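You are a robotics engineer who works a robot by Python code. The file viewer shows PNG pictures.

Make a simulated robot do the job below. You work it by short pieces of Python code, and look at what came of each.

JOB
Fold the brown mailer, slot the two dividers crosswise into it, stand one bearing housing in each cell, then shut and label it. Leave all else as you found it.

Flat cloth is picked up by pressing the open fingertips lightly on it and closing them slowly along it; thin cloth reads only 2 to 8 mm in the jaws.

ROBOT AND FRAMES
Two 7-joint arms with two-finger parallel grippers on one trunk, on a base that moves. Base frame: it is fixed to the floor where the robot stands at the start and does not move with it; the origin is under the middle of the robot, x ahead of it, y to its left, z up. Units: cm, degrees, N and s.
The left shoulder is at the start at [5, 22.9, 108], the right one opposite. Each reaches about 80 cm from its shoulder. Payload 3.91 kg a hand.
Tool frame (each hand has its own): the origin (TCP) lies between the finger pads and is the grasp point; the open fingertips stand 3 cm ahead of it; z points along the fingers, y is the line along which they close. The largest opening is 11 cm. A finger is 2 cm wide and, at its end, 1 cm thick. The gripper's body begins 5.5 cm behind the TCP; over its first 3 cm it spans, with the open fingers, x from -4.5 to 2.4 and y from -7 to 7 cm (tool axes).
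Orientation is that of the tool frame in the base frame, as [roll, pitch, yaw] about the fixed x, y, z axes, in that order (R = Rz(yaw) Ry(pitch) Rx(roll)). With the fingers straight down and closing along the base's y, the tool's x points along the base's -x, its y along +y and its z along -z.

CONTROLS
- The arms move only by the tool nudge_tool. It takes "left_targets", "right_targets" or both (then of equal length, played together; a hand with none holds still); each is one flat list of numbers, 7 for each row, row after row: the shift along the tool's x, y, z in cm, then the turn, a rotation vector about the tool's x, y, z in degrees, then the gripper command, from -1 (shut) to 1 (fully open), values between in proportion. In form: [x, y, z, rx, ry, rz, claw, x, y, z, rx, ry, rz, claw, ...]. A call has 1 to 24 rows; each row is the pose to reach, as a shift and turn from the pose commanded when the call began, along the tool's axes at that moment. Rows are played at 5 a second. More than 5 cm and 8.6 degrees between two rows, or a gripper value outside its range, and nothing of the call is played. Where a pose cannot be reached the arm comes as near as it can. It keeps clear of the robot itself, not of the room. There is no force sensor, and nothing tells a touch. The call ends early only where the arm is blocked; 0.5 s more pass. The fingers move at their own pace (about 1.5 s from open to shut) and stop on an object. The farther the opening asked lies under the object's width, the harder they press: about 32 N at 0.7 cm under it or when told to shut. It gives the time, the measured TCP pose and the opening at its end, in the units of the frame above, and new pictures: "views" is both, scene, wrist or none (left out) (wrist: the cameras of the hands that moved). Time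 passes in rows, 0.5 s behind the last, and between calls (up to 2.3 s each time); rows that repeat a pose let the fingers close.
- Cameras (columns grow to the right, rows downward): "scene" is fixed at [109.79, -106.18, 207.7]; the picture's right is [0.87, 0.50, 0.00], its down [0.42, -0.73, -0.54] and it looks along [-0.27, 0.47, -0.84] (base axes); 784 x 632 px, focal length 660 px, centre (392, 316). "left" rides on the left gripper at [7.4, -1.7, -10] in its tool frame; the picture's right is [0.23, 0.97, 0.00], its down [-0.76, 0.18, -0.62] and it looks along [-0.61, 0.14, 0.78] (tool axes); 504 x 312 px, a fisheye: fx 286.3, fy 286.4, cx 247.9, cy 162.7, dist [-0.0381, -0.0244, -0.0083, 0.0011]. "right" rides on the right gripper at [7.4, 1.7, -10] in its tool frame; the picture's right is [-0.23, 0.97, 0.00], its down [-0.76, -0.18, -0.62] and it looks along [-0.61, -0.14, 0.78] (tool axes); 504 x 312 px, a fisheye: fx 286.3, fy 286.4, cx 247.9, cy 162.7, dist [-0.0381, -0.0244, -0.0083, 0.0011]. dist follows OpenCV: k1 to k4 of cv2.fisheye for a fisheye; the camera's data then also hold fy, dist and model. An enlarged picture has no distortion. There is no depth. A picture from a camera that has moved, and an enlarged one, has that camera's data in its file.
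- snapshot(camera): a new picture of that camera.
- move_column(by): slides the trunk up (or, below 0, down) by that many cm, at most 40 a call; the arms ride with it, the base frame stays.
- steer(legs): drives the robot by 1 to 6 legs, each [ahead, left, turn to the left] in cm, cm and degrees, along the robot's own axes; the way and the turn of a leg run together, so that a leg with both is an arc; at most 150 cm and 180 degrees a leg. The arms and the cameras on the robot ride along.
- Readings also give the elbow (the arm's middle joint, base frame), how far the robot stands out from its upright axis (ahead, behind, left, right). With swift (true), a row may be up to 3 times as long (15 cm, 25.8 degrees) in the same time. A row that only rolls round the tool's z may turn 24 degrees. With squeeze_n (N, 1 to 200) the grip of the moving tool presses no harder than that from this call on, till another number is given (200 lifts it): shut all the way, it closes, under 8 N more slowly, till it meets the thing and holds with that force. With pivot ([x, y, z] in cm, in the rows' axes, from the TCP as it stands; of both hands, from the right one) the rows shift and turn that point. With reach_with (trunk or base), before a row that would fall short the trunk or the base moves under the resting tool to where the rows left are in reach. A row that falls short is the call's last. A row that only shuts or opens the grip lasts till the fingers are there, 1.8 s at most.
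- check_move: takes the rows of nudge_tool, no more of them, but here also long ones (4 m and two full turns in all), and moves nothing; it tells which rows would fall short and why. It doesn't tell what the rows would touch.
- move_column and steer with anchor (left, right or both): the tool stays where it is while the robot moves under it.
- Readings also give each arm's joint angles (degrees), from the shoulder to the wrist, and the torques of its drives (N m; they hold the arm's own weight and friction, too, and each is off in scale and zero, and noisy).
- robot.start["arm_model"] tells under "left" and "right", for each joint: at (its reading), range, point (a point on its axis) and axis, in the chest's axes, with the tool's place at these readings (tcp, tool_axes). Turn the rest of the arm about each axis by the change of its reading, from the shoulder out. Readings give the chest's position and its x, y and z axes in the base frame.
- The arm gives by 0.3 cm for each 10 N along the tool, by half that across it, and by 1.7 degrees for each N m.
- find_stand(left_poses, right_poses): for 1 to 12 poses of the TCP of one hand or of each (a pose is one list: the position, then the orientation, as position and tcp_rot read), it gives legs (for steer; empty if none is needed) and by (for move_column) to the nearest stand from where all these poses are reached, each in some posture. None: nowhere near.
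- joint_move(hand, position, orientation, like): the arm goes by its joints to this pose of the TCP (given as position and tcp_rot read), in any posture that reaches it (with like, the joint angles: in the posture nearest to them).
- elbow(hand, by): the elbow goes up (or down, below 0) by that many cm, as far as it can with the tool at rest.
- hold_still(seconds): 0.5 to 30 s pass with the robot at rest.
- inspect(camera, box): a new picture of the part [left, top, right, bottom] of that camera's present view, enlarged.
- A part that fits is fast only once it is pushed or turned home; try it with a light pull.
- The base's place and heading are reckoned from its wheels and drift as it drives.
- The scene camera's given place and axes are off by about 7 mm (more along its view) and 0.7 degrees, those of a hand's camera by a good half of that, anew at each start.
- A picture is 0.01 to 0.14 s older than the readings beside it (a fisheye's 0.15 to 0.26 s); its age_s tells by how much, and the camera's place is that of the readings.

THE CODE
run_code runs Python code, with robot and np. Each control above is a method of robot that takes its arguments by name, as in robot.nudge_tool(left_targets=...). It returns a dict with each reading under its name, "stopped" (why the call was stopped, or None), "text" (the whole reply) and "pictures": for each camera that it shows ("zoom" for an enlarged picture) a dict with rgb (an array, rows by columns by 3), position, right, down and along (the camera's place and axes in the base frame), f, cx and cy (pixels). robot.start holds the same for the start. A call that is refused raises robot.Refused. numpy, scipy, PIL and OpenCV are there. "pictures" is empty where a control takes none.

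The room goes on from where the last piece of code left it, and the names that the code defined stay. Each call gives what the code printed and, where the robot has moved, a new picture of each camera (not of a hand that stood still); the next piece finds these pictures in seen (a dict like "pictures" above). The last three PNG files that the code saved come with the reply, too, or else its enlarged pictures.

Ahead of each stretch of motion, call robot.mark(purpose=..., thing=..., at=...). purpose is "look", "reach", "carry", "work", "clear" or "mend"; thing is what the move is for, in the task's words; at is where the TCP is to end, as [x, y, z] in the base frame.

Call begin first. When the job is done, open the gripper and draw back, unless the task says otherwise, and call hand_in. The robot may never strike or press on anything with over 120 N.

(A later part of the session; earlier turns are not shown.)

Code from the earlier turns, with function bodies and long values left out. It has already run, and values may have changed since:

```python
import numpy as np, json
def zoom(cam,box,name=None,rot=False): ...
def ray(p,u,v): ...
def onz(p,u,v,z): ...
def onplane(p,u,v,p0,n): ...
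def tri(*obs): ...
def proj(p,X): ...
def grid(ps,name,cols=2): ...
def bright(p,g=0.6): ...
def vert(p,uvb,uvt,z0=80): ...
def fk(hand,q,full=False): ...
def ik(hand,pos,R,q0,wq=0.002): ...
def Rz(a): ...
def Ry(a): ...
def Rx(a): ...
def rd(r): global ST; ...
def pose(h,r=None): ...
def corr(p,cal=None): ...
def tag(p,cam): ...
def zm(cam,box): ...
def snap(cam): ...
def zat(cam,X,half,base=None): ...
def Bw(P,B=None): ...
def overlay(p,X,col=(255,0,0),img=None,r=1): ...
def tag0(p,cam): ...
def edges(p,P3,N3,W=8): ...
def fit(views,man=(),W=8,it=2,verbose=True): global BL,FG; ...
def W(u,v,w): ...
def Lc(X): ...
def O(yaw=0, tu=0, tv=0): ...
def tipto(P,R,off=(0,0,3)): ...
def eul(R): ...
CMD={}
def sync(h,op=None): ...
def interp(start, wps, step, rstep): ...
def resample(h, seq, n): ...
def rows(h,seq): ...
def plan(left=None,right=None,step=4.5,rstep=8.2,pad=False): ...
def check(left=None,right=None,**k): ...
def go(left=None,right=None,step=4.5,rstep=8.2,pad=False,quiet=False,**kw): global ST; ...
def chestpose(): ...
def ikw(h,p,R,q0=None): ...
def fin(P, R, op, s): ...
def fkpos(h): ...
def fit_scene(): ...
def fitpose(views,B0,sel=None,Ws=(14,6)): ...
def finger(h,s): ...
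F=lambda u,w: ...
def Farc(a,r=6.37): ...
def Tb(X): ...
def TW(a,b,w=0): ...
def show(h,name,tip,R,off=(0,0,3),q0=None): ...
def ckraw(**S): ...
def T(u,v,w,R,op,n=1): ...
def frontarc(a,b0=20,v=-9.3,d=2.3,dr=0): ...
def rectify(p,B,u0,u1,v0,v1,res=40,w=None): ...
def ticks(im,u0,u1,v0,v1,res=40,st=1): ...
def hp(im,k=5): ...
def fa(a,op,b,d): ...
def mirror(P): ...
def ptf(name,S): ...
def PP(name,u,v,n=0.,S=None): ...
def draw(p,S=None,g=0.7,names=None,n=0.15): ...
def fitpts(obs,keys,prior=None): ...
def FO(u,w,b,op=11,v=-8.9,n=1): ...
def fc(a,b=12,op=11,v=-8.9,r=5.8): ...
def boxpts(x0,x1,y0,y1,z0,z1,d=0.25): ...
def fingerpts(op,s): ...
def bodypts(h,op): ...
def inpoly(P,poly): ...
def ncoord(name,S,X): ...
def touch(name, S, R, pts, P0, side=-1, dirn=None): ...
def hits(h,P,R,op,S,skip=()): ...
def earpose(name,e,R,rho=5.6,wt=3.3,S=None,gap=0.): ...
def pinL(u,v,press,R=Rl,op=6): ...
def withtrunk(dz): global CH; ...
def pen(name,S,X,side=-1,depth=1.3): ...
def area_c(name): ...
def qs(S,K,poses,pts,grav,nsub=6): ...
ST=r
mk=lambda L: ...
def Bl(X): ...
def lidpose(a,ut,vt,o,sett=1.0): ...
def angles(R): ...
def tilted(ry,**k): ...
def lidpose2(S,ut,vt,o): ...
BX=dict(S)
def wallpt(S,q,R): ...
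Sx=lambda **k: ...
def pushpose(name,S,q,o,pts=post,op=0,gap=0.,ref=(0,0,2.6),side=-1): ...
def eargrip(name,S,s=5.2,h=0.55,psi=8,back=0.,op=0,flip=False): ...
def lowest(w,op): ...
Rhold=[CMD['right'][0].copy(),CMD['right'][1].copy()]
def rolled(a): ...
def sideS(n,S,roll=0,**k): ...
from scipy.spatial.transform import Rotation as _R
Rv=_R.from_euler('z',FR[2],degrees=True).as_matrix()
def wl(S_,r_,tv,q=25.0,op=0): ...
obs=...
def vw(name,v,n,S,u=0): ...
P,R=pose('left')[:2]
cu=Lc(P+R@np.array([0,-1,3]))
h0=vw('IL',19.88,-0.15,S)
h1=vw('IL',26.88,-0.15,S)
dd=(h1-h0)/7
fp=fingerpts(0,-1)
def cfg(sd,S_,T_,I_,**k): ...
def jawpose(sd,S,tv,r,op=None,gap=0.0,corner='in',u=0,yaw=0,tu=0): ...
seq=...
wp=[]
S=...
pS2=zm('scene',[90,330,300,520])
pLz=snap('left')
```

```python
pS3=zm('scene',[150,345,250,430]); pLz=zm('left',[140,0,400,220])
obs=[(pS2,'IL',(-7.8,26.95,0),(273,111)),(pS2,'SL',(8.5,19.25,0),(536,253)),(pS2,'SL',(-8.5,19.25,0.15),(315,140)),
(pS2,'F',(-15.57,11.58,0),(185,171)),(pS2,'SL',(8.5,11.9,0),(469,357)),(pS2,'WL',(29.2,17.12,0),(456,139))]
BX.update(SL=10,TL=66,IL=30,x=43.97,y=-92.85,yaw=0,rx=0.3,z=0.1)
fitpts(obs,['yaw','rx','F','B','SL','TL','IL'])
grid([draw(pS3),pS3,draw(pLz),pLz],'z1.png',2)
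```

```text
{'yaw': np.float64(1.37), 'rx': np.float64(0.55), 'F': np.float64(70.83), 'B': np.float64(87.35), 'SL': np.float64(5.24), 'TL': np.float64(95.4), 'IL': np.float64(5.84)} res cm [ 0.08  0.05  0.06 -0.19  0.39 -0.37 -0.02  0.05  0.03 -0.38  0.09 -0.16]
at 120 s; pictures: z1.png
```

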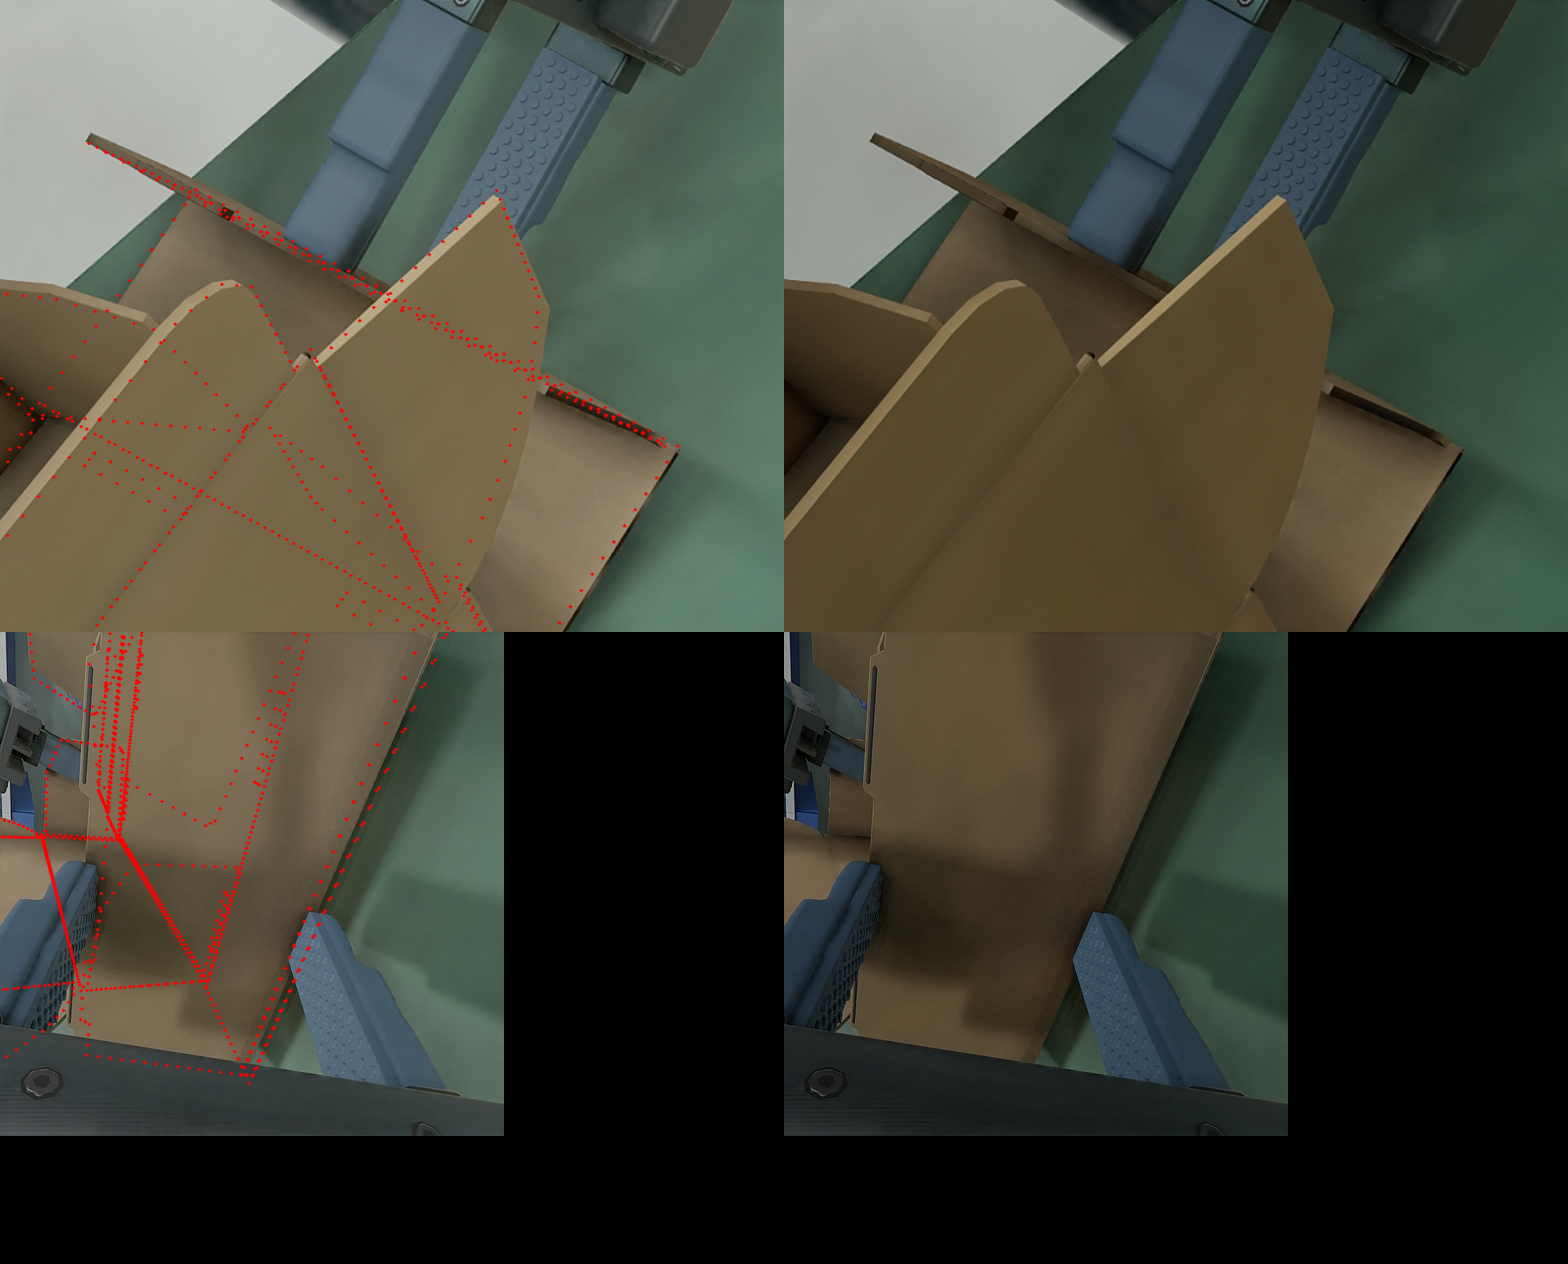

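```python
obs=[(pS2,'SL',(-8.5,19.25,0.15),(315,140)),(pS2,'F',(-15.57,11.58,0),(185,171)),(pS2,'SL',(8.5,11.9,0),(469,357)),
(pS3,'IL',(-7.8,26.95,0),(89,138)),(pS3,'SL',(8.5,19.25,0),(677,452)),(pS3,'WL',(29.2,17.12,0),(499,199)),(pS3,'eFL',(-15.05,17.05,0),(54,287)),(pS3,'eFL',(-13.85,19.55,0),(148,319)),
(pS3,'IL',(-3.05,27.3,0),(224,215)),(pLz,'IL',(-5.8,27.3,-0.15),(87,24)),(pLz,'IL',(-3.05,27.3,-0.15),(80,154)),(pLz,'IL',(-2.85,26.95,-0.15),(89,166)),(pLz,'IL',(-8.1,19.88,-0.15),(413,2)),(pLz,'eBR',(15.4,-11.58,0),(45,203))]
fitpts(obs,['x','y','yaw','rx','F','B','SL','TL','IL','eFL'])
S=Sx(); P,R=pose('left')[:2]; op=6.7
for nm,off in [('up inner',(0,-op/2,3)),('low pad tip',(0,op/2,3)),('low bottom',(0,op/2+1,3)),('body',(0,7,-5.5))]:
    print(nm,np.round(Lc(P+R@np.array(off)),2))
for nm,v in [('SL',11.9),('SL',19.25),('TL',19.25),('TL',19.88),('IL',26.95)]: print(nm,v,np.round(vw(nm,v,-0.15,S),2))
grid([draw(pS3),draw(pLz)],'z1.png',2)
```

```text
{'x': np.float64(44.08), 'y': np.float64(-93.08), 'yaw': np.float64(1.11), 'rx': np.float64(0.13), 'F': np.float64(68.47), 'B': np.float64(87.86), 'SL': np.float64(9.78), 'TL': np.float64(72.96), 'IL': np.float64(25.12), 'eFL': np.float64(74.01)} res cm [ 0.23 -0.27 -0.15  0.2   0.01 -0.04 -0.03  0.03 -0.08  0.05  0.01 -0.   -0.04  0.1   0.06 -0.05 -0.12 -0.12 -0.02  0.22 -0.01  0.03  0.1  -0.02 -0.01 -0.12
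 -0.15 -0.01]
up inner [-0.21 17.19  8.55]
low pad tip [-0.22 19.57  2.28]
low bottom [-0.22 19.92  1.35]
body [-0.22 28.81  1.89]
SL 11.9 [-0.12 11.7   0.13]
SL 19.25 [-0.26 18.93  1.4 ]
TL 19.25 [-0.26 19.06  1.52]
TL 19.88 [-0.27 19.14  2.15]
IL 26.95 [-0.22 16.95  8.94]
at 120 s; pictures: z1.png
```

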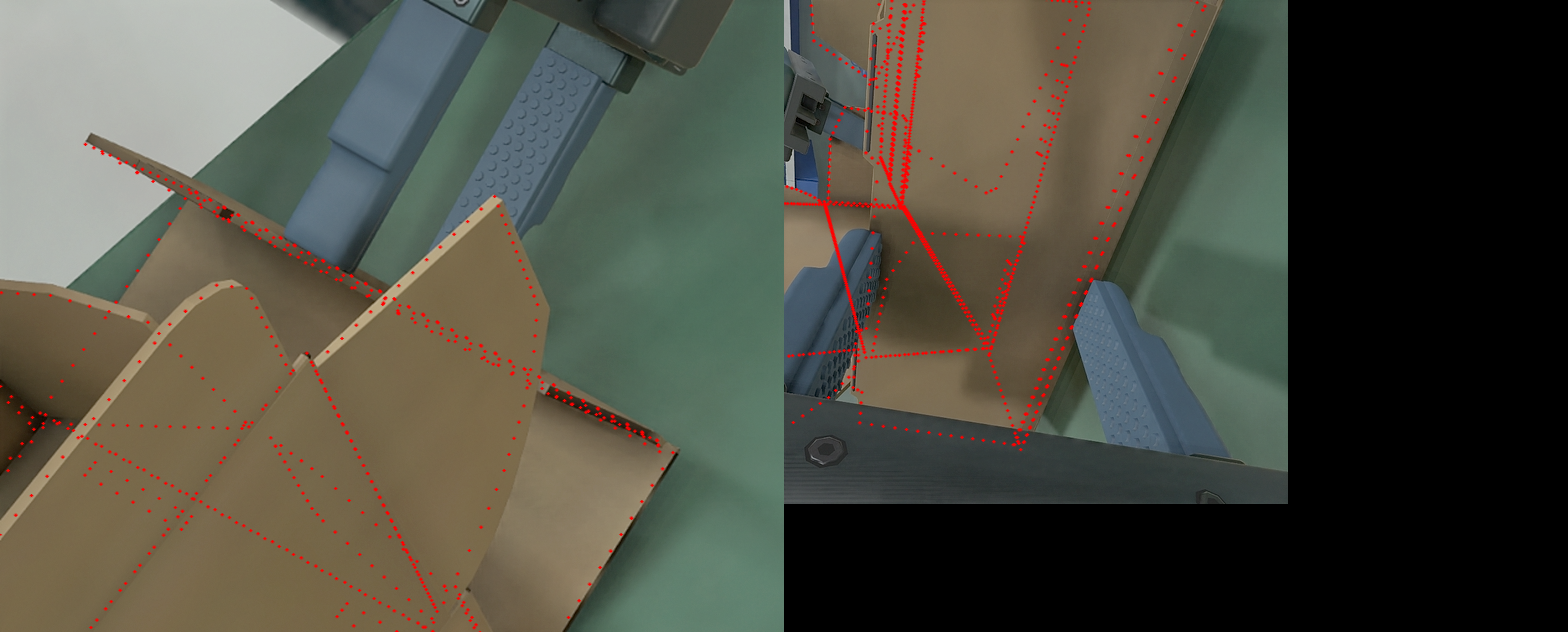

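```python
print(Rhold[0], rolled(2)[0]-Rhold[0], _R.from_matrix(rolled(2)[1]@Rhold[1].T).as_rotvec(degrees=True))
print(CMD['right'][0])
def tl(S,a):
    S=dict(S); S['rx']=BX['rx']+a; S['z']=BX['z']+11.7*np.sin(np.radians(a)); return S
print(vw('base',-11.7,0,Sx()),vw('base',-11.7,0,tl(Sx(),2)),vw('base',11.7,0,Sx()),vw('base',11.7,0,tl(Sx(),2)))
def eartop(S,sd='L'):
    sg=1 if sd=='L' else -1; out=[]
    h0=PP('I'+sd,0,sg*19.88,0.15,S); h1=PP('I'+sd,0,sg*26.88,0.15,S); d=(h1-h0)/7; n=(PP('I'+sd,0,sg*19.88,1.15,S)-h0)
    for e,s in (('eF'+sd,-1),('eB'+sd,1)):
        for u,v in ((15.05,17.05),(13.85,19.55)):
            X=PP(e,s*u,sg*v,0,S); out.append((round(float((X-h0)@d),1),round(float((X-h0)@n),1)))
    return out
seq=[(1,9.8,73,25,-70,6.65,7.5),(2,9.8,73,25,-72,6.6,8.2),(2,9.5,75,28,-75,6.5,8.2),(2,9.5,77,32,-76,6.5,7.9),(2,12,77,32,-75,6.3,None),(1.5,18,76,31,-72,5.9,None),(1,26,74,29,-68,5.5,None),(0.5,35,72,27,-62,5.3,None),(0,45,70,26,-55,5.2,None),(0,55,70,26,-46,5.2,None),(0,65,70,26,-37,5.2,None),(0,75,70,26,-28,5.2,None)]
for a,S_,T_,I_,tv,r_,op in seq:
    S=tl(cfg('L',S_,T_,I_),a); Pp,Rp,op,inf=jawpose('L',S,tv,r_,op)
    lo=Lc(Pp+Rp@np.array([0,op/2,3])); bd=Lc(Pp+Rp@np.array([0,7,-5.5]))
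    print(a,S_,T_+I_,tv,round(op,2),inf,'low',np.round(lo[1:],2),'corner',np.round(vw('SL',19.25,-0.15,S)[1:],2),'body',np.round(bd[1:],2),eartop(S),hits('left',Pp,Rp,op,S))
```

```text
[  46.81 -104.22   82.68] [ 0.   -0.12  0.94] [ 2. -0.  0.]
[  46.81 -104.22   82.68]
[  0.34 -11.93   0.22] [  0.34 -11.92   0.22] [-0.12 11.47  0.28] [-0.12 11.46  1.09]
1 9.8 98 -70 7.5 {'need': 7.36, 'depth': -0.57} low [19.5  2. ] corner [18.91  1.94] body [28.6   1.85] [(7.9, 3.8), (7.4, 3.2), (6.8, 4.5), (5.6, 4.4)] {}
2 9.8 98 -72 8.2 {'need': 6.66, 'depth': -0.19} low [19.33  1.71] corner [18.88  2.47] body [28.31  1.57] [(7.9, 3.8), (7.4, 3.2), (6.8, 4.5), (5.6, 4.4)] {}
2 9.5 103 -75 8.2 {'need': 7.18, 'depth': 0.73} low [18.45  1.26] corner [18.89  2.44] body [27.41  0.66] [(8.2, 3.1), (7.7, 2.5), (7.2, 3.9), (6.0, 3.9)] {}
2 9.5 109 -76 7.9 {'need': 7.03, 'depth': 1.54} low [17.6   1.22] corner [18.89  2.44] body [26.59  0.31] [(8.5, 2.2), (7.9, 1.7), (7.6, 3.2), (6.4, 3.2)] {}
2 12 109 -75 6.8 {'need': 6.8, 'depth': 1.66} low [17.22  2.32] corner [18.82  2.75] body [26.36  1.04] [(8.3, 1.9), (7.7, 1.4), (7.4, 2.9), (6.2, 3.0)] {'fSL': np.float64(1.2)}
1.5 18 107 -72 6.45 {'need': 6.45, 'depth': 1.61} low [17.12  2.68] corner [18.64  3.22] body [26.37  1.72] [(7.6, 1.5), (7.0, 1.1), (6.8, 2.6), (5.6, 2.8)] {'fSL': np.float64(1.2)}
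1 26 103 -68 6.15 {'need': 6.15, 'depth': 1.46} low [16.96  3.26] corner [18.28  3.91] body [26.31  2.8 ] [(6.7, 1.2), (6.1, 0.9), (6.0, 2.4), (4.8, 2.7)] {'fSL': np.float64(1.3)}
0.5 35 99 -62 6.06 {'need': 6.06, 'depth': 1.28} low [16.68  3.9 ] corner [17.73  4.64] body [26.05  4.38] [(5.6, 0.9), (5.0, 0.5), (5.0, 2.0), (3.9, 2.4)] {'fSL': np.float64(1.3)}
0 45 96 -55 5.98 {'need': 5.98, 'depth': 1.22} low [16.06  4.54] corner [16.96  5.38] body [25.33  6.13] [(4.4, 0.3), (3.7, 0.1), (4.0, 1.6), (2.9, 2.1)] {'fSL': np.float64(1.3)}
0 55 96 -46 6.02 {'need': 6.02, 'depth': 1.32} low [15.21  5.13] corner [15.99  6.22] body [24.1   8.17] [(3.1, -0.3), (2.4, -0.4), (2.9, 1.0), (1.9, 1.7)] {'fSL': np.float64(1.4)}
0 65 96 -37 6.02 {'need': 6.02, 'depth': 1.42} low [14.25  5.59] corner [14.9   6.88] body [22.55  9.98] [(1.7, -0.7), (1.0, -0.7), (1.7, 0.6), (0.9, 1.5)] {'fSL': np.float64(1.4)}
0 75 96 -28 6.07 {'need': 6.07, 'depth': 1.52} low [13.29  5.84] corner [13.7   7.34] body [20.78 11.48] [(0.3, -0.8), (-0.4, -0.7), (0.5, 0.5), (-0.2, 1.5)] {'fSL': np.float64(1.5)}
at 120 s; pictures: none, as the robot has not moved
```

```python
def Rtilt(a,lift=0.0):
    c=PP('base',0,-11.9,-0.15,Sx()); ax=_R.from_euler('z',BX['yaw'],degrees=True).apply([1,0,0]); Q=_R.from_rotvec(np.radians(a)*ax).as_matrix()
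    return (c+Q@(Rhold[0]-c)+np.array([0,0,lift]),Q@Rhold[1],0.0)
seq=[(1,9.8,73,25,-70,6.6,7.5),(2,9.8,73,25,-71,6.55,8.1),(2,9.5,75,27,-73,6.5,8.1),(2,9.5,76,30,-73.5,6.45,7.7),(2,12,76,31,-73,6.25,6.8),(1.5,18,76,31,-71,5.9,6.4),(0.8,26,74,29,-68,5.4,6.0),(0,35,72,27,-62,5.25,6.0)]
wp=[];wr=[]
for a,S_,T_,I_,tv,r_,op in seq:
    S=tl(cfg('L',S_,T_,I_),a); Pp,Rp,op,inf=jawpose('L',S,tv,r_,op)
    lo=Lc(Pp+Rp@np.array([0,op/2,3])); bd=Lc(Pp+Rp@np.array([0,7,-5.5]))
    print(a,S_,T_+I_,tv,round(op,2),inf,'low',np.round(lo[1:],2),'corner',np.round(vw('SL',19.25,-0.15,S)[1:],2),'body',np.round(bd[1:],2))
    wp.append((Pp+np.array([0.2,0,0]),Rp,op)); wr.append(Rtilt(a*1.15,0.18*a))
print(ckraw(left=wp,right=wr))
robot.mark(purpose='work',thing='left side wall of the mailer',at=[float(x) for x in wp[-1][0]])
r=go(left=wp[:4],right=wr[:4])
pS3=zm('scene',[150,345,250,430]); pLz=zm('left',[140,0,400,220])
S=tl(cfg('L',9.5,76,30),2)
grid([draw(pS3,S),pS3,draw(pLz,S),pLz],'z1.png',2)
```

```text
1 9.8 98 -70 7.5 {'need': 7.31, 'depth': -0.57} low [19.52  1.95] corner [18.91  1.94] body [28.61  1.81]
2 9.8 98 -71 8.1 {'need': 6.61, 'depth': -0.32} low [19.45  1.8 ] corner [18.88  2.47] body [28.45  1.78]
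2 9.5 102 -73 8.1 {'need': 7.21, 'depth': 0.37} low [18.8   1.48] corner [18.89  2.44] body [27.79  1.15]
2 9.5 106 -73.5 7.7 {'need': 7.1, 'depth': 0.88} low [18.21  1.61] corner [18.89  2.44] body [27.26  1.01]
2 12 107 -73 6.8 {'need': 6.85, 'depth': 1.19} low [17.67  2.45] corner [18.82  2.75] body [26.85  1.49]
1.5 18 107 -71 6.4 {'need': 6.45, 'depth': 1.5} low [17.21  2.76] corner [18.64  3.22] body [26.48  1.94]
0.8 26 103 -68 6.0 {'need': 6.06, 'depth': 1.41} low [17.    3.23] corner [18.29  3.8 ] body [26.38  2.7 ]
0 35 99 -62 6.0 {'need': 5.98, 'depth': 1.21} low [16.76  3.68] corner [17.77  4.38] body [26.15  4.14]
every row is in reach
None
left t 121.1 tip [-0.25 17.06  5.33] err [-0.24 -0.06  0.  ] rot err [-0.4  0.1  0. ] w 7.74 q [  42.   51.  -80.  117.  -63.   12. -159.] tq [11.28, 4.01, 2.28, 4.19, 0.08, -0.33, 0.18]
right t 121.1 tip [  3.87 -11.35   0.61] err [0.12 0.06 0.4 ] rot err [-0.87 -0.25  0.04] w 0.25 q [  68.   65.  -87.  111. -115.   63. -141.] tq [7.47, 2.92, 5.07, 1.68, 0.55, -0.3, 0.07]
at 121 s; pictures: scene, left, z1.png
```

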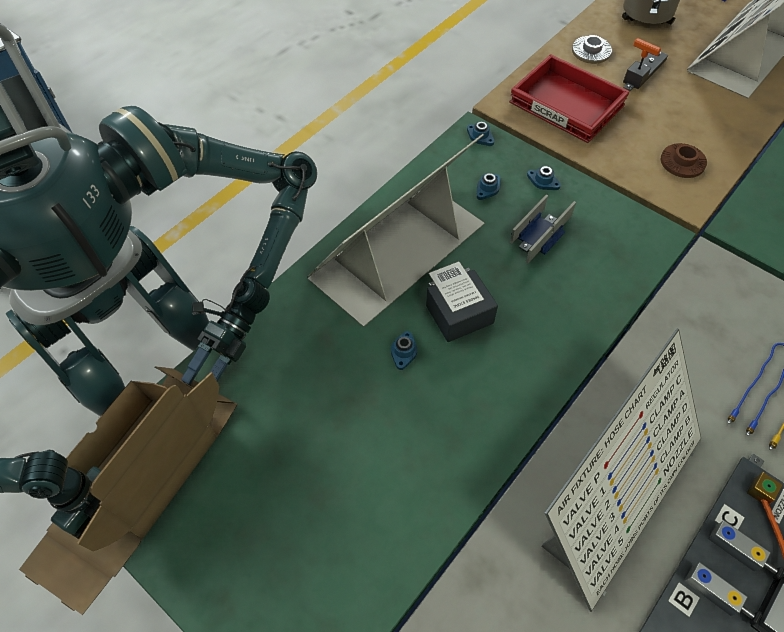

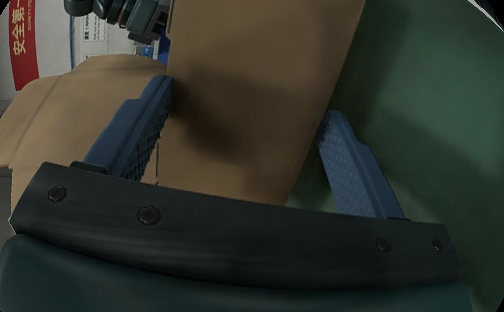

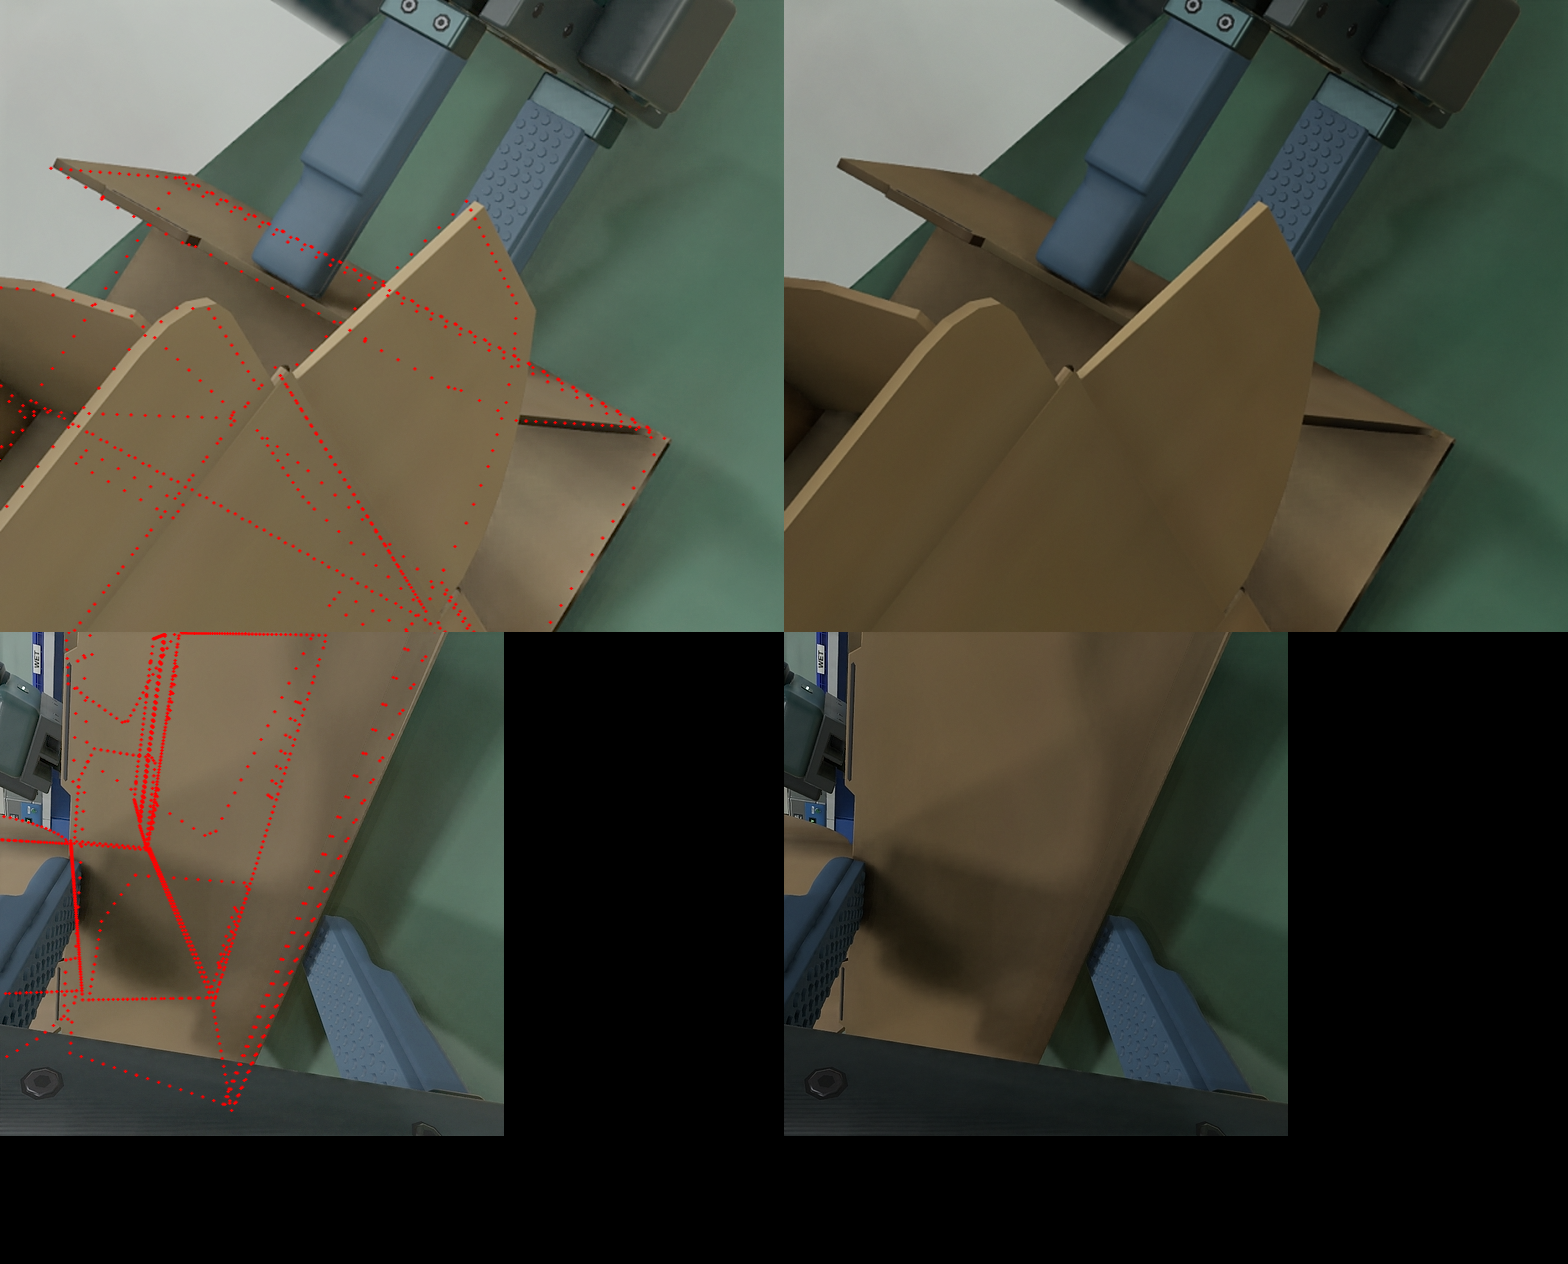

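```python
r=go(left=wp[4:],right=wr[4:])
pS3=zm('scene',[140,345,250,440]); pLz=zm('left',[100,0,400,220]); pR=snap('right')
S=cfg('L',35,72,27)
grid([draw(pS3,S),pS3,draw(pLz,S),pLz],'z1.png',2)
```

```text
left t 122.6 tip [-0.12 15.63  6.27] err [-0.17  0.28 -0.06] rot err [0.1 0.1 0.2] w 6.12 q [  95.   37. -133.  121.  -58.  -12. -136.] tq [17.32, -0.09, 4.73, 1.93, -0.18, -1.87, 0.05]
right t 122.6 tip [  3.78 -11.23   0.56] err [0.06 0.05 0.75] rot err [ 2.01  0.38 -0.48] w 0.29 q [  68.   65.  -87.  111. -114.   63. -140.] tq [3.74, 0.69, 1.77, 1.45, -0.32, 0.13, -0.66]
at 123 s; pictures: scene, left, z1.png
```

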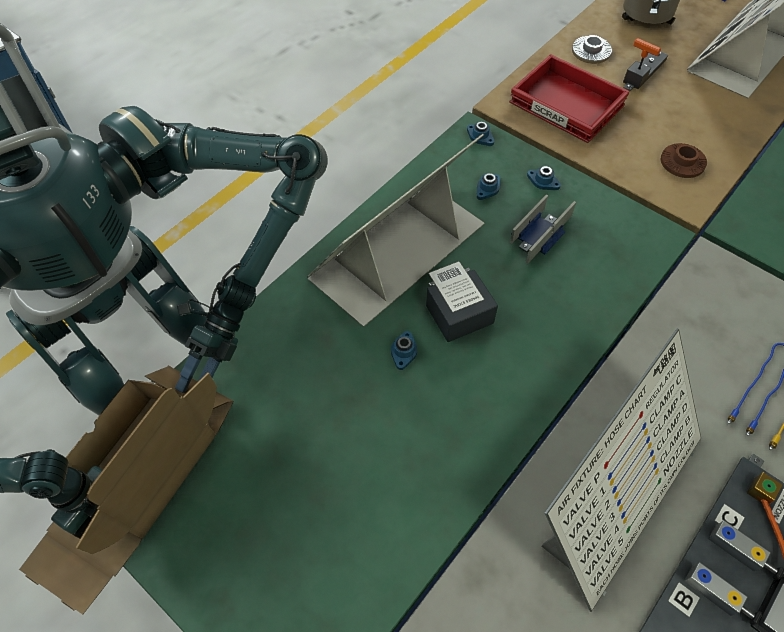

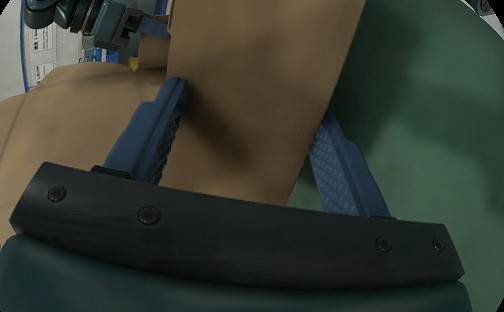

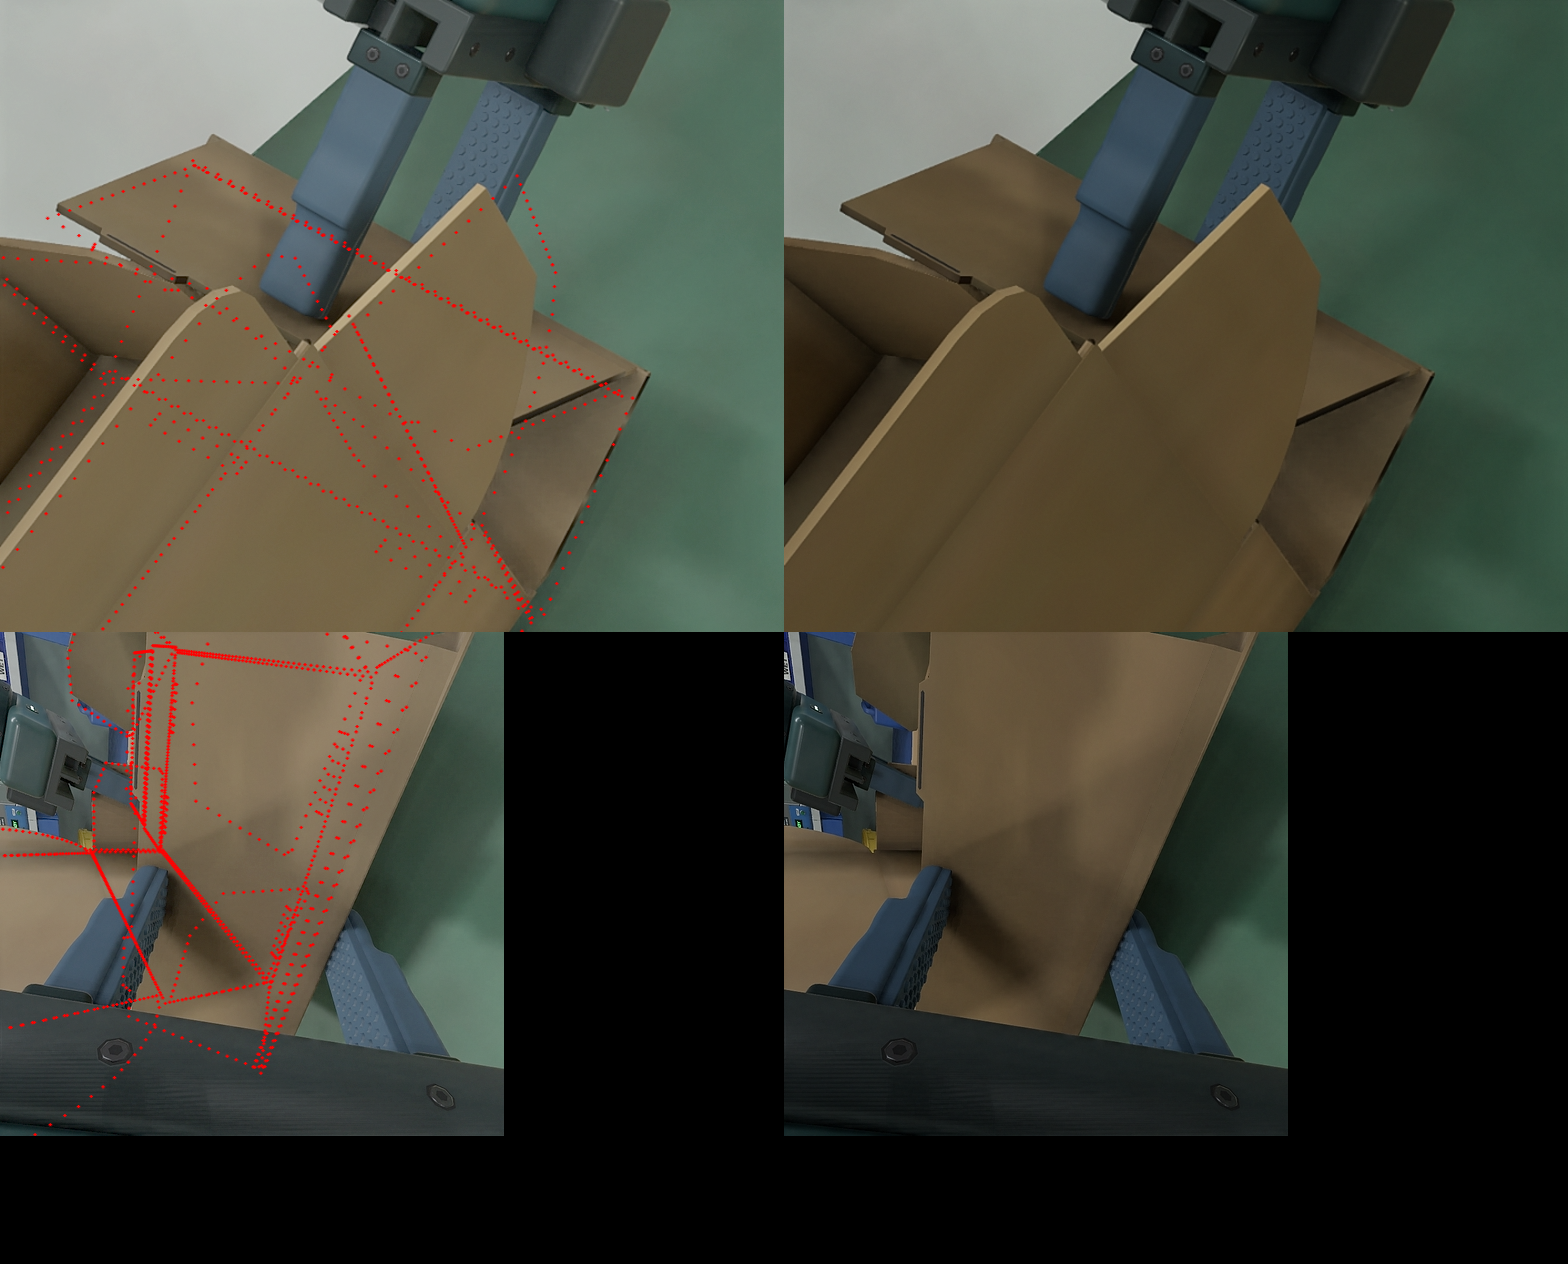

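```python
obs=[(pS3,'IL',(-7.8,26.95,0),(58,207)),(pS3,'SL',(-8.5,19.25,0),(213,136)),(pS3,'SL',(8.5,19.25,0),(649,372)),(pS3,'WL',(29.2,17.12,0),(481,186)),(pS3,'WL',(22.9,17.12,-0.15),(535,277)),
(pS3,'SL',(8.5,11.9,0),(532,596)),(pS3,'WL',(16,10.8,-0.15),(473,521)),(pS3,'eFL',(-15.05,17.05,0),(93,250)),(pS3,'IL',(-3.05,27.3,0),(179,280)),(pS3,'base',(-8.18,11.45,0.15),(101,356)),
(pLz,'eBR',(15.4,-11.58,0),(93,219)),(pLz,'IL',(-5.8,27.3,-0.15),(136,50)),(pLz,'IL',(-3.05,27.3,-0.15),(133,161)),(pLz,'IL',(-8.1,19.88,-0.15),(431,13))]
BX.update(SL=22,TL=75,IL=33,rx=4,z=0.9)
fitpts(obs,['x','y','yaw','rx','z','F','B','SL','TL','IL'])
pS2=zm('scene',[90,330,300,520]); pRz=snap('right')
grid([draw(pS3),draw(pS2),draw(pLz),draw(pRz)],'z1.png',2)
S=Sx()
for nm,u,v in [('eBL',8.72,19.2),('eBL',9.05,19.55),('eFL',-8.72,19.2)]:
    X=PP(nm,u,v,-0.15,S); h0=PP('SL',0,11.9,0.15,S); n=PP('SL',0,11.9,1.15,S)-h0; print(nm,np.round(Lc(X),2),round(float((X-h0)@n),2))
```

```text
{'x': np.float64(44.04), 'y': np.float64(-92.87), 'yaw': np.float64(1.24), 'rx': np.float64(3.68), 'z': np.float64(0.79), 'F': np.float64(68.18), 'B': np.float64(87.24), 'SL': np.float64(19.8), 'TL': np.float64(113.43), 'IL': np.float64(-0.15)} res cm [ 0.01 -0.01 -0.08 -0.03  0.03 -0.07  0.15 -0.09  0.08 -0.18  0.2  -0.23 -0.52  0.5   0.1  -0.16 -0.1  -0.06 -0.12  0.15  0.07 -0.02 -0.01  0.24  0.   -0.05
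  0.02 -0.01]
eBL [ 0.71 13.17  2.53] 0.09
eBL [ 0.38 13.21  2.88] 0.4
eFL [-1.93 13.53  4.89] 2.09
at 123 s; pictures: z1.png
```

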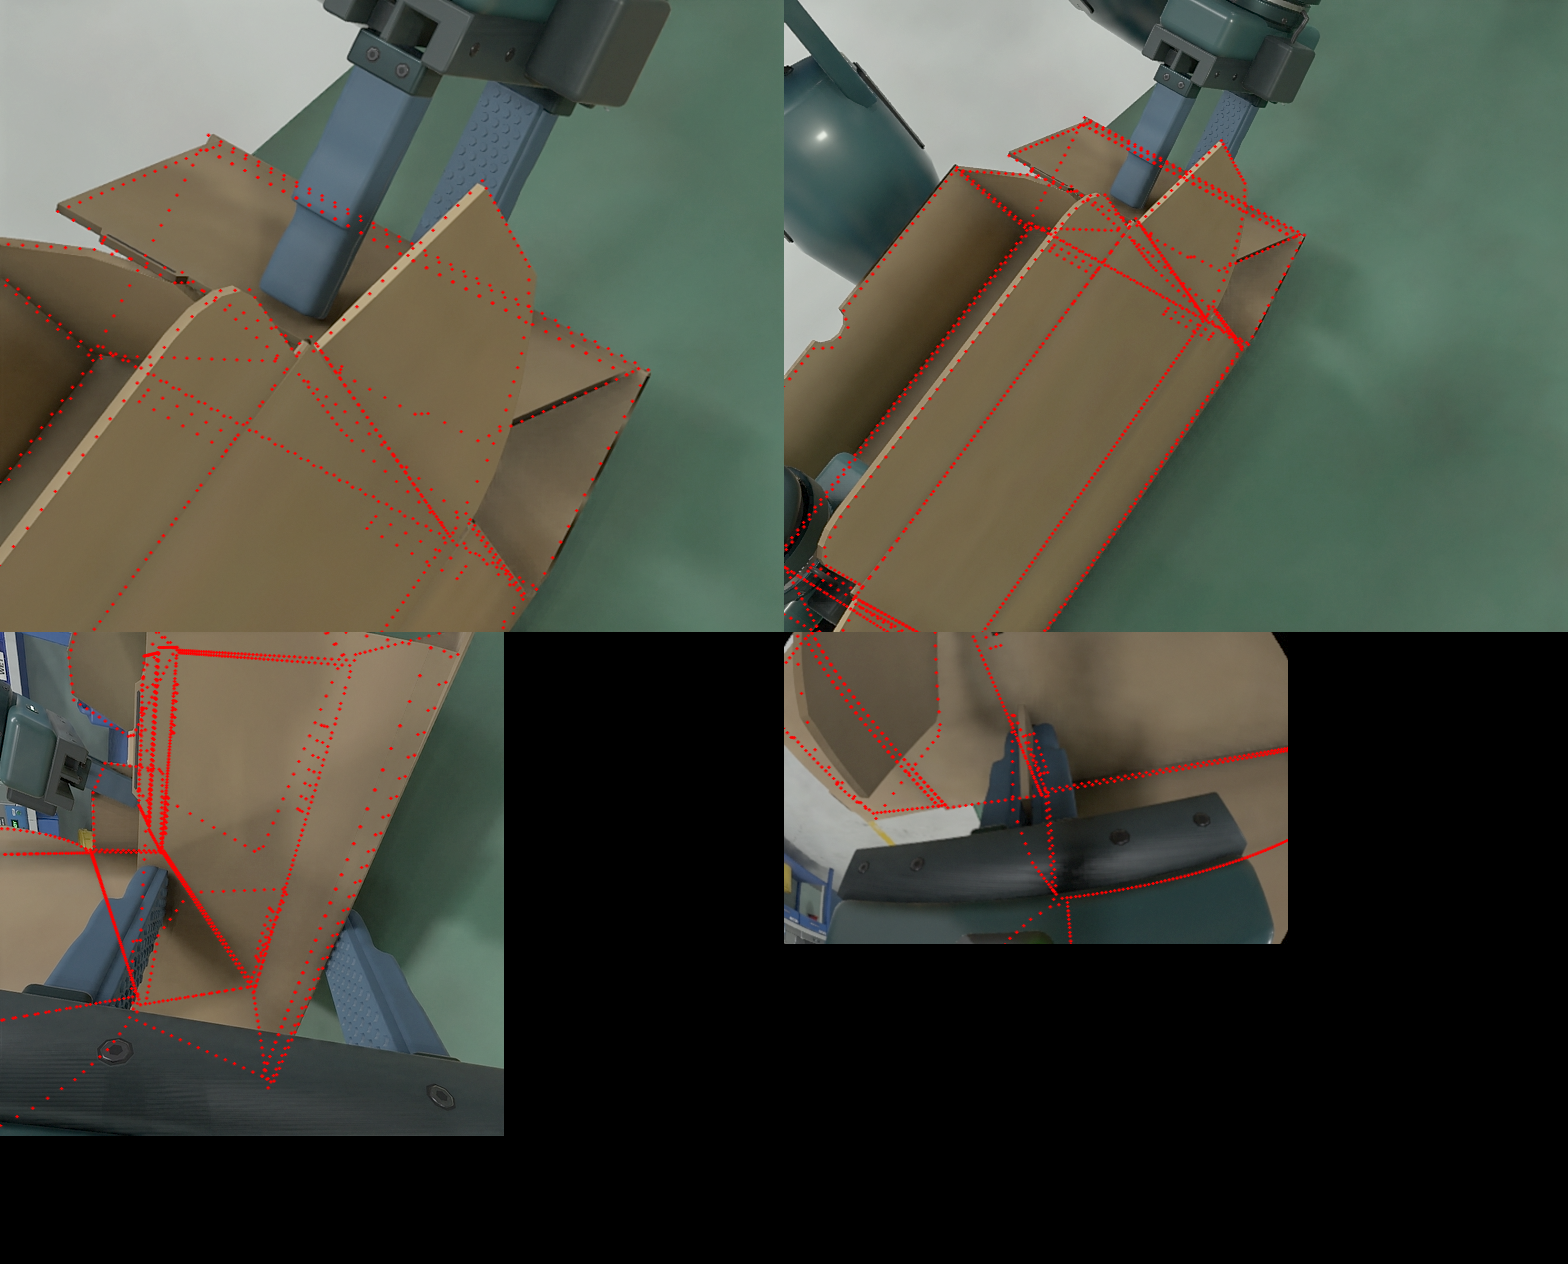

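```python
BXt=dict(BX)
BX.update(rx=0.0,z=0.08,y=BX['y']+0.0)
print(Lc(PP('base',0,-11.9,0,BXt)),Lc(PP('base',0,-11.9,0,Sx())))
def Rlean(b,lift):
    c=PP('base',8.33,-11.6,0,Sx()); ax=_R.from_euler('z',BX['yaw'],degrees=True).apply([0,1,0]); Q=_R.from_rotvec(np.radians(b)*ax).as_matrix()
    return (c+Q@(Rhold[0]+np.array([0,0,lift])-c),Q@Rhold[1],0.0)
print(Rlean(3,0.6)[0]-Rhold[0])
seq=[(38,72,29,-60,5.2,6.0),(43,72,28,-56,5.2,6.0),(48,72,29,-51,5.15,6.0),(52,74,33,-46,5.1,5.6),(58,74,34,-40,5.1,5.6),(66,74,32,-33,5.1,5.6),(75,72,29,-26,5.1,5.6),(83,70,27,-20,5.1,5.6),(89,70,27,-15,5.1,5.6)]
wp=[]
CH=ST
q=np.array(ST['left_joint angles'])
for S_,T_,I_,tv,r_,op in seq:
    S=cfg('L',S_,T_,I_); Pp,Rp,op,inf=jawpose('L',S,tv,r_,op)
    lo=Lc(Pp+Rp@np.array([0,op/2,3])); bd=Lc(Pp+Rp@np.array([0,7,-5.5]))
    q,e,el=ikw('left',Pp,Rp,q)
    print(S_,T_+I_,tv,round(op,2),inf,'low',np.round(lo[1:],2),'corner',np.round(vw('SL',19.25,-0.15,S)[1:],2),eartop(S),np.round(q))
    wp.append((Pp+np.array([0.15,0,0]),Rp,op))
print(ckraw(left=wp))
for j in robot.start['arm_model']['left']['joints'] if 'joints' in robot.start['arm_model']['left'] else []: print(j['range'])
```

```text
[  0.33 -11.9    0.17] [  0.33 -11.92   0.23]
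[0.17 0.   0.9 ]
38 101 -60 6.0 {'need': 5.91, 'depth': 1.46} low [16.62  3.68] corner [17.76  4.64] [(5.3, 0.4), (4.7, 0.1), (4.8, 1.6), (3.8, 2.1)] [  98.   34. -136.  121.  -53.  -14. -137.]
43 100 -56 6.0 {'need': 5.97, 'depth': 1.48} low [16.28  4.09] corner [17.35  5.13] [(4.7, 0.1), (4.0, -0.1), (4.3, 1.4), (3.2, 1.9)] [ 105.   28. -140.  122.  -46.  -15. -137.]
48 101 -51 6.0 {'need': 5.9, 'depth': 1.54} low [15.92  4.36] corner [16.9   5.59] [(4.1, -0.3), (3.4, -0.4), (3.8, 1.0), (2.8, 1.7)] [ 111.   21. -143.  121.  -40.  -15. -135.]
52 107 -46 5.6 {'need': 5.7, 'depth': 1.95} low [15.21  4.47] corner [16.52  5.93] [(3.4, -0.9), (2.7, -0.9), (3.4, 0.4), (2.5, 1.3)] [ 115.   14. -144.  120.  -31.  -13. -137.]
58 108 -40 5.6 {'need': 5.7, 'depth': 2.03} low [14.73  4.71] corner [15.9   6.38] [(2.6, -1.0), (1.9, -1.0), (2.7, 0.2), (1.9, 1.2)] [ 119.    8. -144.  118.  -16.   -9. -144.]
66 106 -33 5.6 {'need': 5.77, 'depth': 1.97} low [14.05  5.16] corner [15.    6.88] [(1.5, -1.0), (0.7, -0.9), (1.7, 0.2), (1.0, 1.2)] [ 124.    1. -144.  115.   17.   -3. -169.]
75 101 -26 5.6 {'need': 5.89, 'depth': 1.72} low [13.21  5.72] corner [13.92  7.29] [(0.2, -0.9), (-0.5, -0.7), (0.6, 0.4), (-0.0, 1.4)] [ 128.   -7. -144.  114.   26.   -2. -169.]
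83 97 -20 5.6 {'need': 5.95, 'depth': 1.56} low [12.37  6.05] corner [12.92  7.51] [(-0.9, -0.8), (-1.5, -0.5), (-0.4, 0.5), (-0.9, 1.5)] [ 133.  -14. -144.  113.   33.   -1. -169.]
89 97 -15 5.6 {'need': 5.95, 'depth': 1.66} low [11.74  5.97] corner [12.15  7.58] [(-1.7, -0.6), (-2.4, -0.3), (-1.2, 0.6), (-1.6, 1.7)] [ 131.  -18. -144.  101.  -19.   20. -116.]
every row is in reach
None
at 123 s; pictures: scene
```

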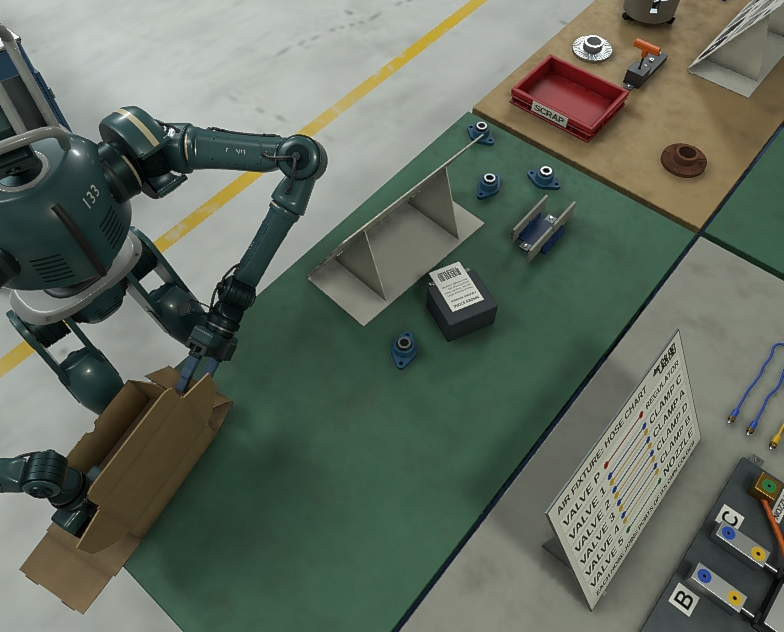

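```python
AM=robot.start['arm_model']; print(AM['left'].keys() if isinstance(AM['left'],dict) else AM['left'])
print(AM['left'])
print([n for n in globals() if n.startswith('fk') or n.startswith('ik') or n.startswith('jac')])
```

```text
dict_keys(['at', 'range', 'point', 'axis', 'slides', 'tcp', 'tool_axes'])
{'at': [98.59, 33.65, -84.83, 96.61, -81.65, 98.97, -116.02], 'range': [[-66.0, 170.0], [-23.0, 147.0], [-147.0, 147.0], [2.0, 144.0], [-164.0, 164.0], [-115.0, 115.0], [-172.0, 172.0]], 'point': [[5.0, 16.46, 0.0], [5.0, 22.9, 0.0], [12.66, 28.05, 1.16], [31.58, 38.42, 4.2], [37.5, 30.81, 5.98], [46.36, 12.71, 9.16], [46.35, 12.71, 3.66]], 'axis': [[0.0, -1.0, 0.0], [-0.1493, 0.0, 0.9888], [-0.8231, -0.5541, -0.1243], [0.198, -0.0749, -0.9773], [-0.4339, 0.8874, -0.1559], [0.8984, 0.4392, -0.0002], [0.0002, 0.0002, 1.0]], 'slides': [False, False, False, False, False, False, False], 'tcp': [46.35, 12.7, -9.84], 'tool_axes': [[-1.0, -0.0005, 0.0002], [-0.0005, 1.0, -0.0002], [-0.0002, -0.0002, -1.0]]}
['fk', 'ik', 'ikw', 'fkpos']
at 123 s; pictures: none, as the robot has not moved
```

```python
from scipy.optimize import least_squares
def fkw(h,q,C=None):
    C=C or ST; m=AM[h]; A=np.array(C['chest axes']).T; c=np.array(C['chest position'])
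    Rr=np.eye(3); t=np.zeros(3); pts=[]
    for i in range(7):
        p=Rr@np.array(m['point'][i])+t; a=Rr@np.array(m['axis'][i]); a/=np.linalg.norm(a); pts.append(c+A@p)
        Q=_R.from_rotvec(a*np.radians(q[i]-m['at'][i])).as_matrix(); Rr=Q@Rr; t=Q@(t-p)+p
    return c+A@(Rr@np.array(m['tcp'])+t), A@Rr@np.array(m['tool_axes']).T, np.array(pts)
def resid(h,q,P,R):
    p,Rr,_=fkw(h,q); return np.r_[p-P,_R.from_matrix(Rr@R.T).as_rotvec(degrees=True)*0.3]
def selfmo(h,q0,sgn,n=40,st=5):
    q=np.array(q0,float); P,R,_=fkw(h,q); out=[]; prev=None
    for k in range(n):
        J=np.array([(resid(h,q+1e-3*e,P,R)-resid(h,q,P,R))/1e-3 for e in np.eye(7)]).T
        nv=np.linalg.svd(J)[2][-1]
        if prev is None:
            if (fkw(h,q+nv)[2][3][2]-fkw(h,q)[2][3][2])*sgn<0: nv=-nv
        elif nv@prev<0: nv=-nv
        prev=nv; q=q+st*nv
        for _ in range(3): q=q-np.linalg.pinv(J)@resid(h,q,P,R)
        out.append((q.copy(),fkw(h,q)[2][3]))
    return out
q0=ST['left_joint angles']; print(q0,fkw('left',q0)[0],ST['left_position'],ST['left_elbow'])
for sg in (-1,1):
    print('dir',sg)
    for q,e in selfmo('left',q0,sg,40)[3::4]: print(np.round(q),np.round(e,1))
```

```text
[94.7, 37.1, -133.3, 121.1, -57.5, -12.3, -136.5] [ 43.73 -74.61  87.65] [43.84, -74.57, 87.68] [46.34, -34.15, 114.6]
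dir -1
[  91.   40. -128.  121.  -46.   -9. -151.] [ 45.8 -32.8 113.1]
[  88.   41. -125.  121.  -33.   -7. -165.] [ 45.4 -32.1 112. ]
[  86.   42. -123.  121.  -19.   -6. -180.] [ 45.1 -31.6 111.3]
[  84.   43. -120.  121.   -6.   -6. -194.] [ 44.8 -31.3 110.6]
[  82.   44. -118.  121.    8.   -6. -209.] [ 44.6 -30.9 110. ]
[  80.   45. -116.  121.   21.   -6. -223.] [ 44.3 -30.6 109.3]
[  78.   45. -113.  121.   34.   -7. -237.] [ 43.9 -30.2 108.4]
[  74.   46. -109.  121.   47.   -9. -252.] [ 43.3 -29.7 107.3]
[  69.   47. -102.  121.   58.  -13. -265.] [ 42.4 -29.1 105.5]
[  60.   48.  -92.  121.   66.  -18. -276.] [ 40.8 -28.6 102.8]
dir 1
[ 101.   32. -141.  121.  -66.  -19. -124.] [ 47.1 -36.5 117.4]
[ 107.   24. -150.  121.  -70.  -28. -114.] [ 47.5 -40.5 120.8]
[ 112.   13. -159.  121.  -69.  -40. -106.] [ 47.2 -45.7 123.9]
[ 116.    1. -167.  121.  -67.  -51. -100.] [ 45.8 -51.6 125.9]
[ 118.  -11. -174.  121.  -64.  -63.  -93.] [ 43.6 -57.6 126.6]
[ 119.  -23. -181.  121.  -59.  -75.  -87.] [ 40.5 -63.3 126. ]
[ 117.  -36. -189.  121.  -54.  -85.  -80.] [ 37.  -68.2 124. ]
[ 114.  -47. -198.  121.  -48.  -94.  -72.] [ 33.4 -71.8 121.1]
[ 107.  -56. -210.  121.  -41. -101.  -65.] [ 30.1 -74.2 117.8]
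[  98.  -62. -222.  121.  -35. -106.  -58.] [ 27.5 -75.4 114.8]
at 123 s; pictures: none, as the robot has not moved
```

```python
wr=[Rlean(2,0.6),Rlean(3.5,0.6),Rlean(3.5,0.6)]
wl_=[(CMD['left'][0].copy(),CMD['left'][1].copy(),6.0),wp[0],wp[1]]
robot.mark(purpose='work',thing='left side wall of the mailer',at=[float(x) for x in wp[1][0]])
r=go(left=wl_,right=wr)
pS3=zm('scene',[140,345,250,440]); pLz=zm('left',[100,0,400,220])
S=cfg('L',43,72,28,B=84)
grid([draw(pS3,S),pS3,draw(pLz,S),pLz],'z1.png',2)
```

```text
left t 123.7 tip [-0.15 14.69  6.62] err [-0.08  0.08  0.05] rot err [ 0.1  0.2 -0.1] w 6.06 q [ 105.   28. -140.  122.  -46.  -14. -137.] tq [14.96, -0.04, 3.38, 1.1, -0.2, -0.88, 0.13]
right t 123.7 tip [  3.72 -11.35   0.88] err [-0.05 -0.    0.16] rot err [ 0.46 -0.2  -0.31] w 0.24 q [  69.   63.  -87.  110. -113.   67. -141.] tq [9.28, 1.85, 6.08, 1.11, -0.25, -0.14, -0.23]
at 124 s; pictures: scene, left, z1.png
```

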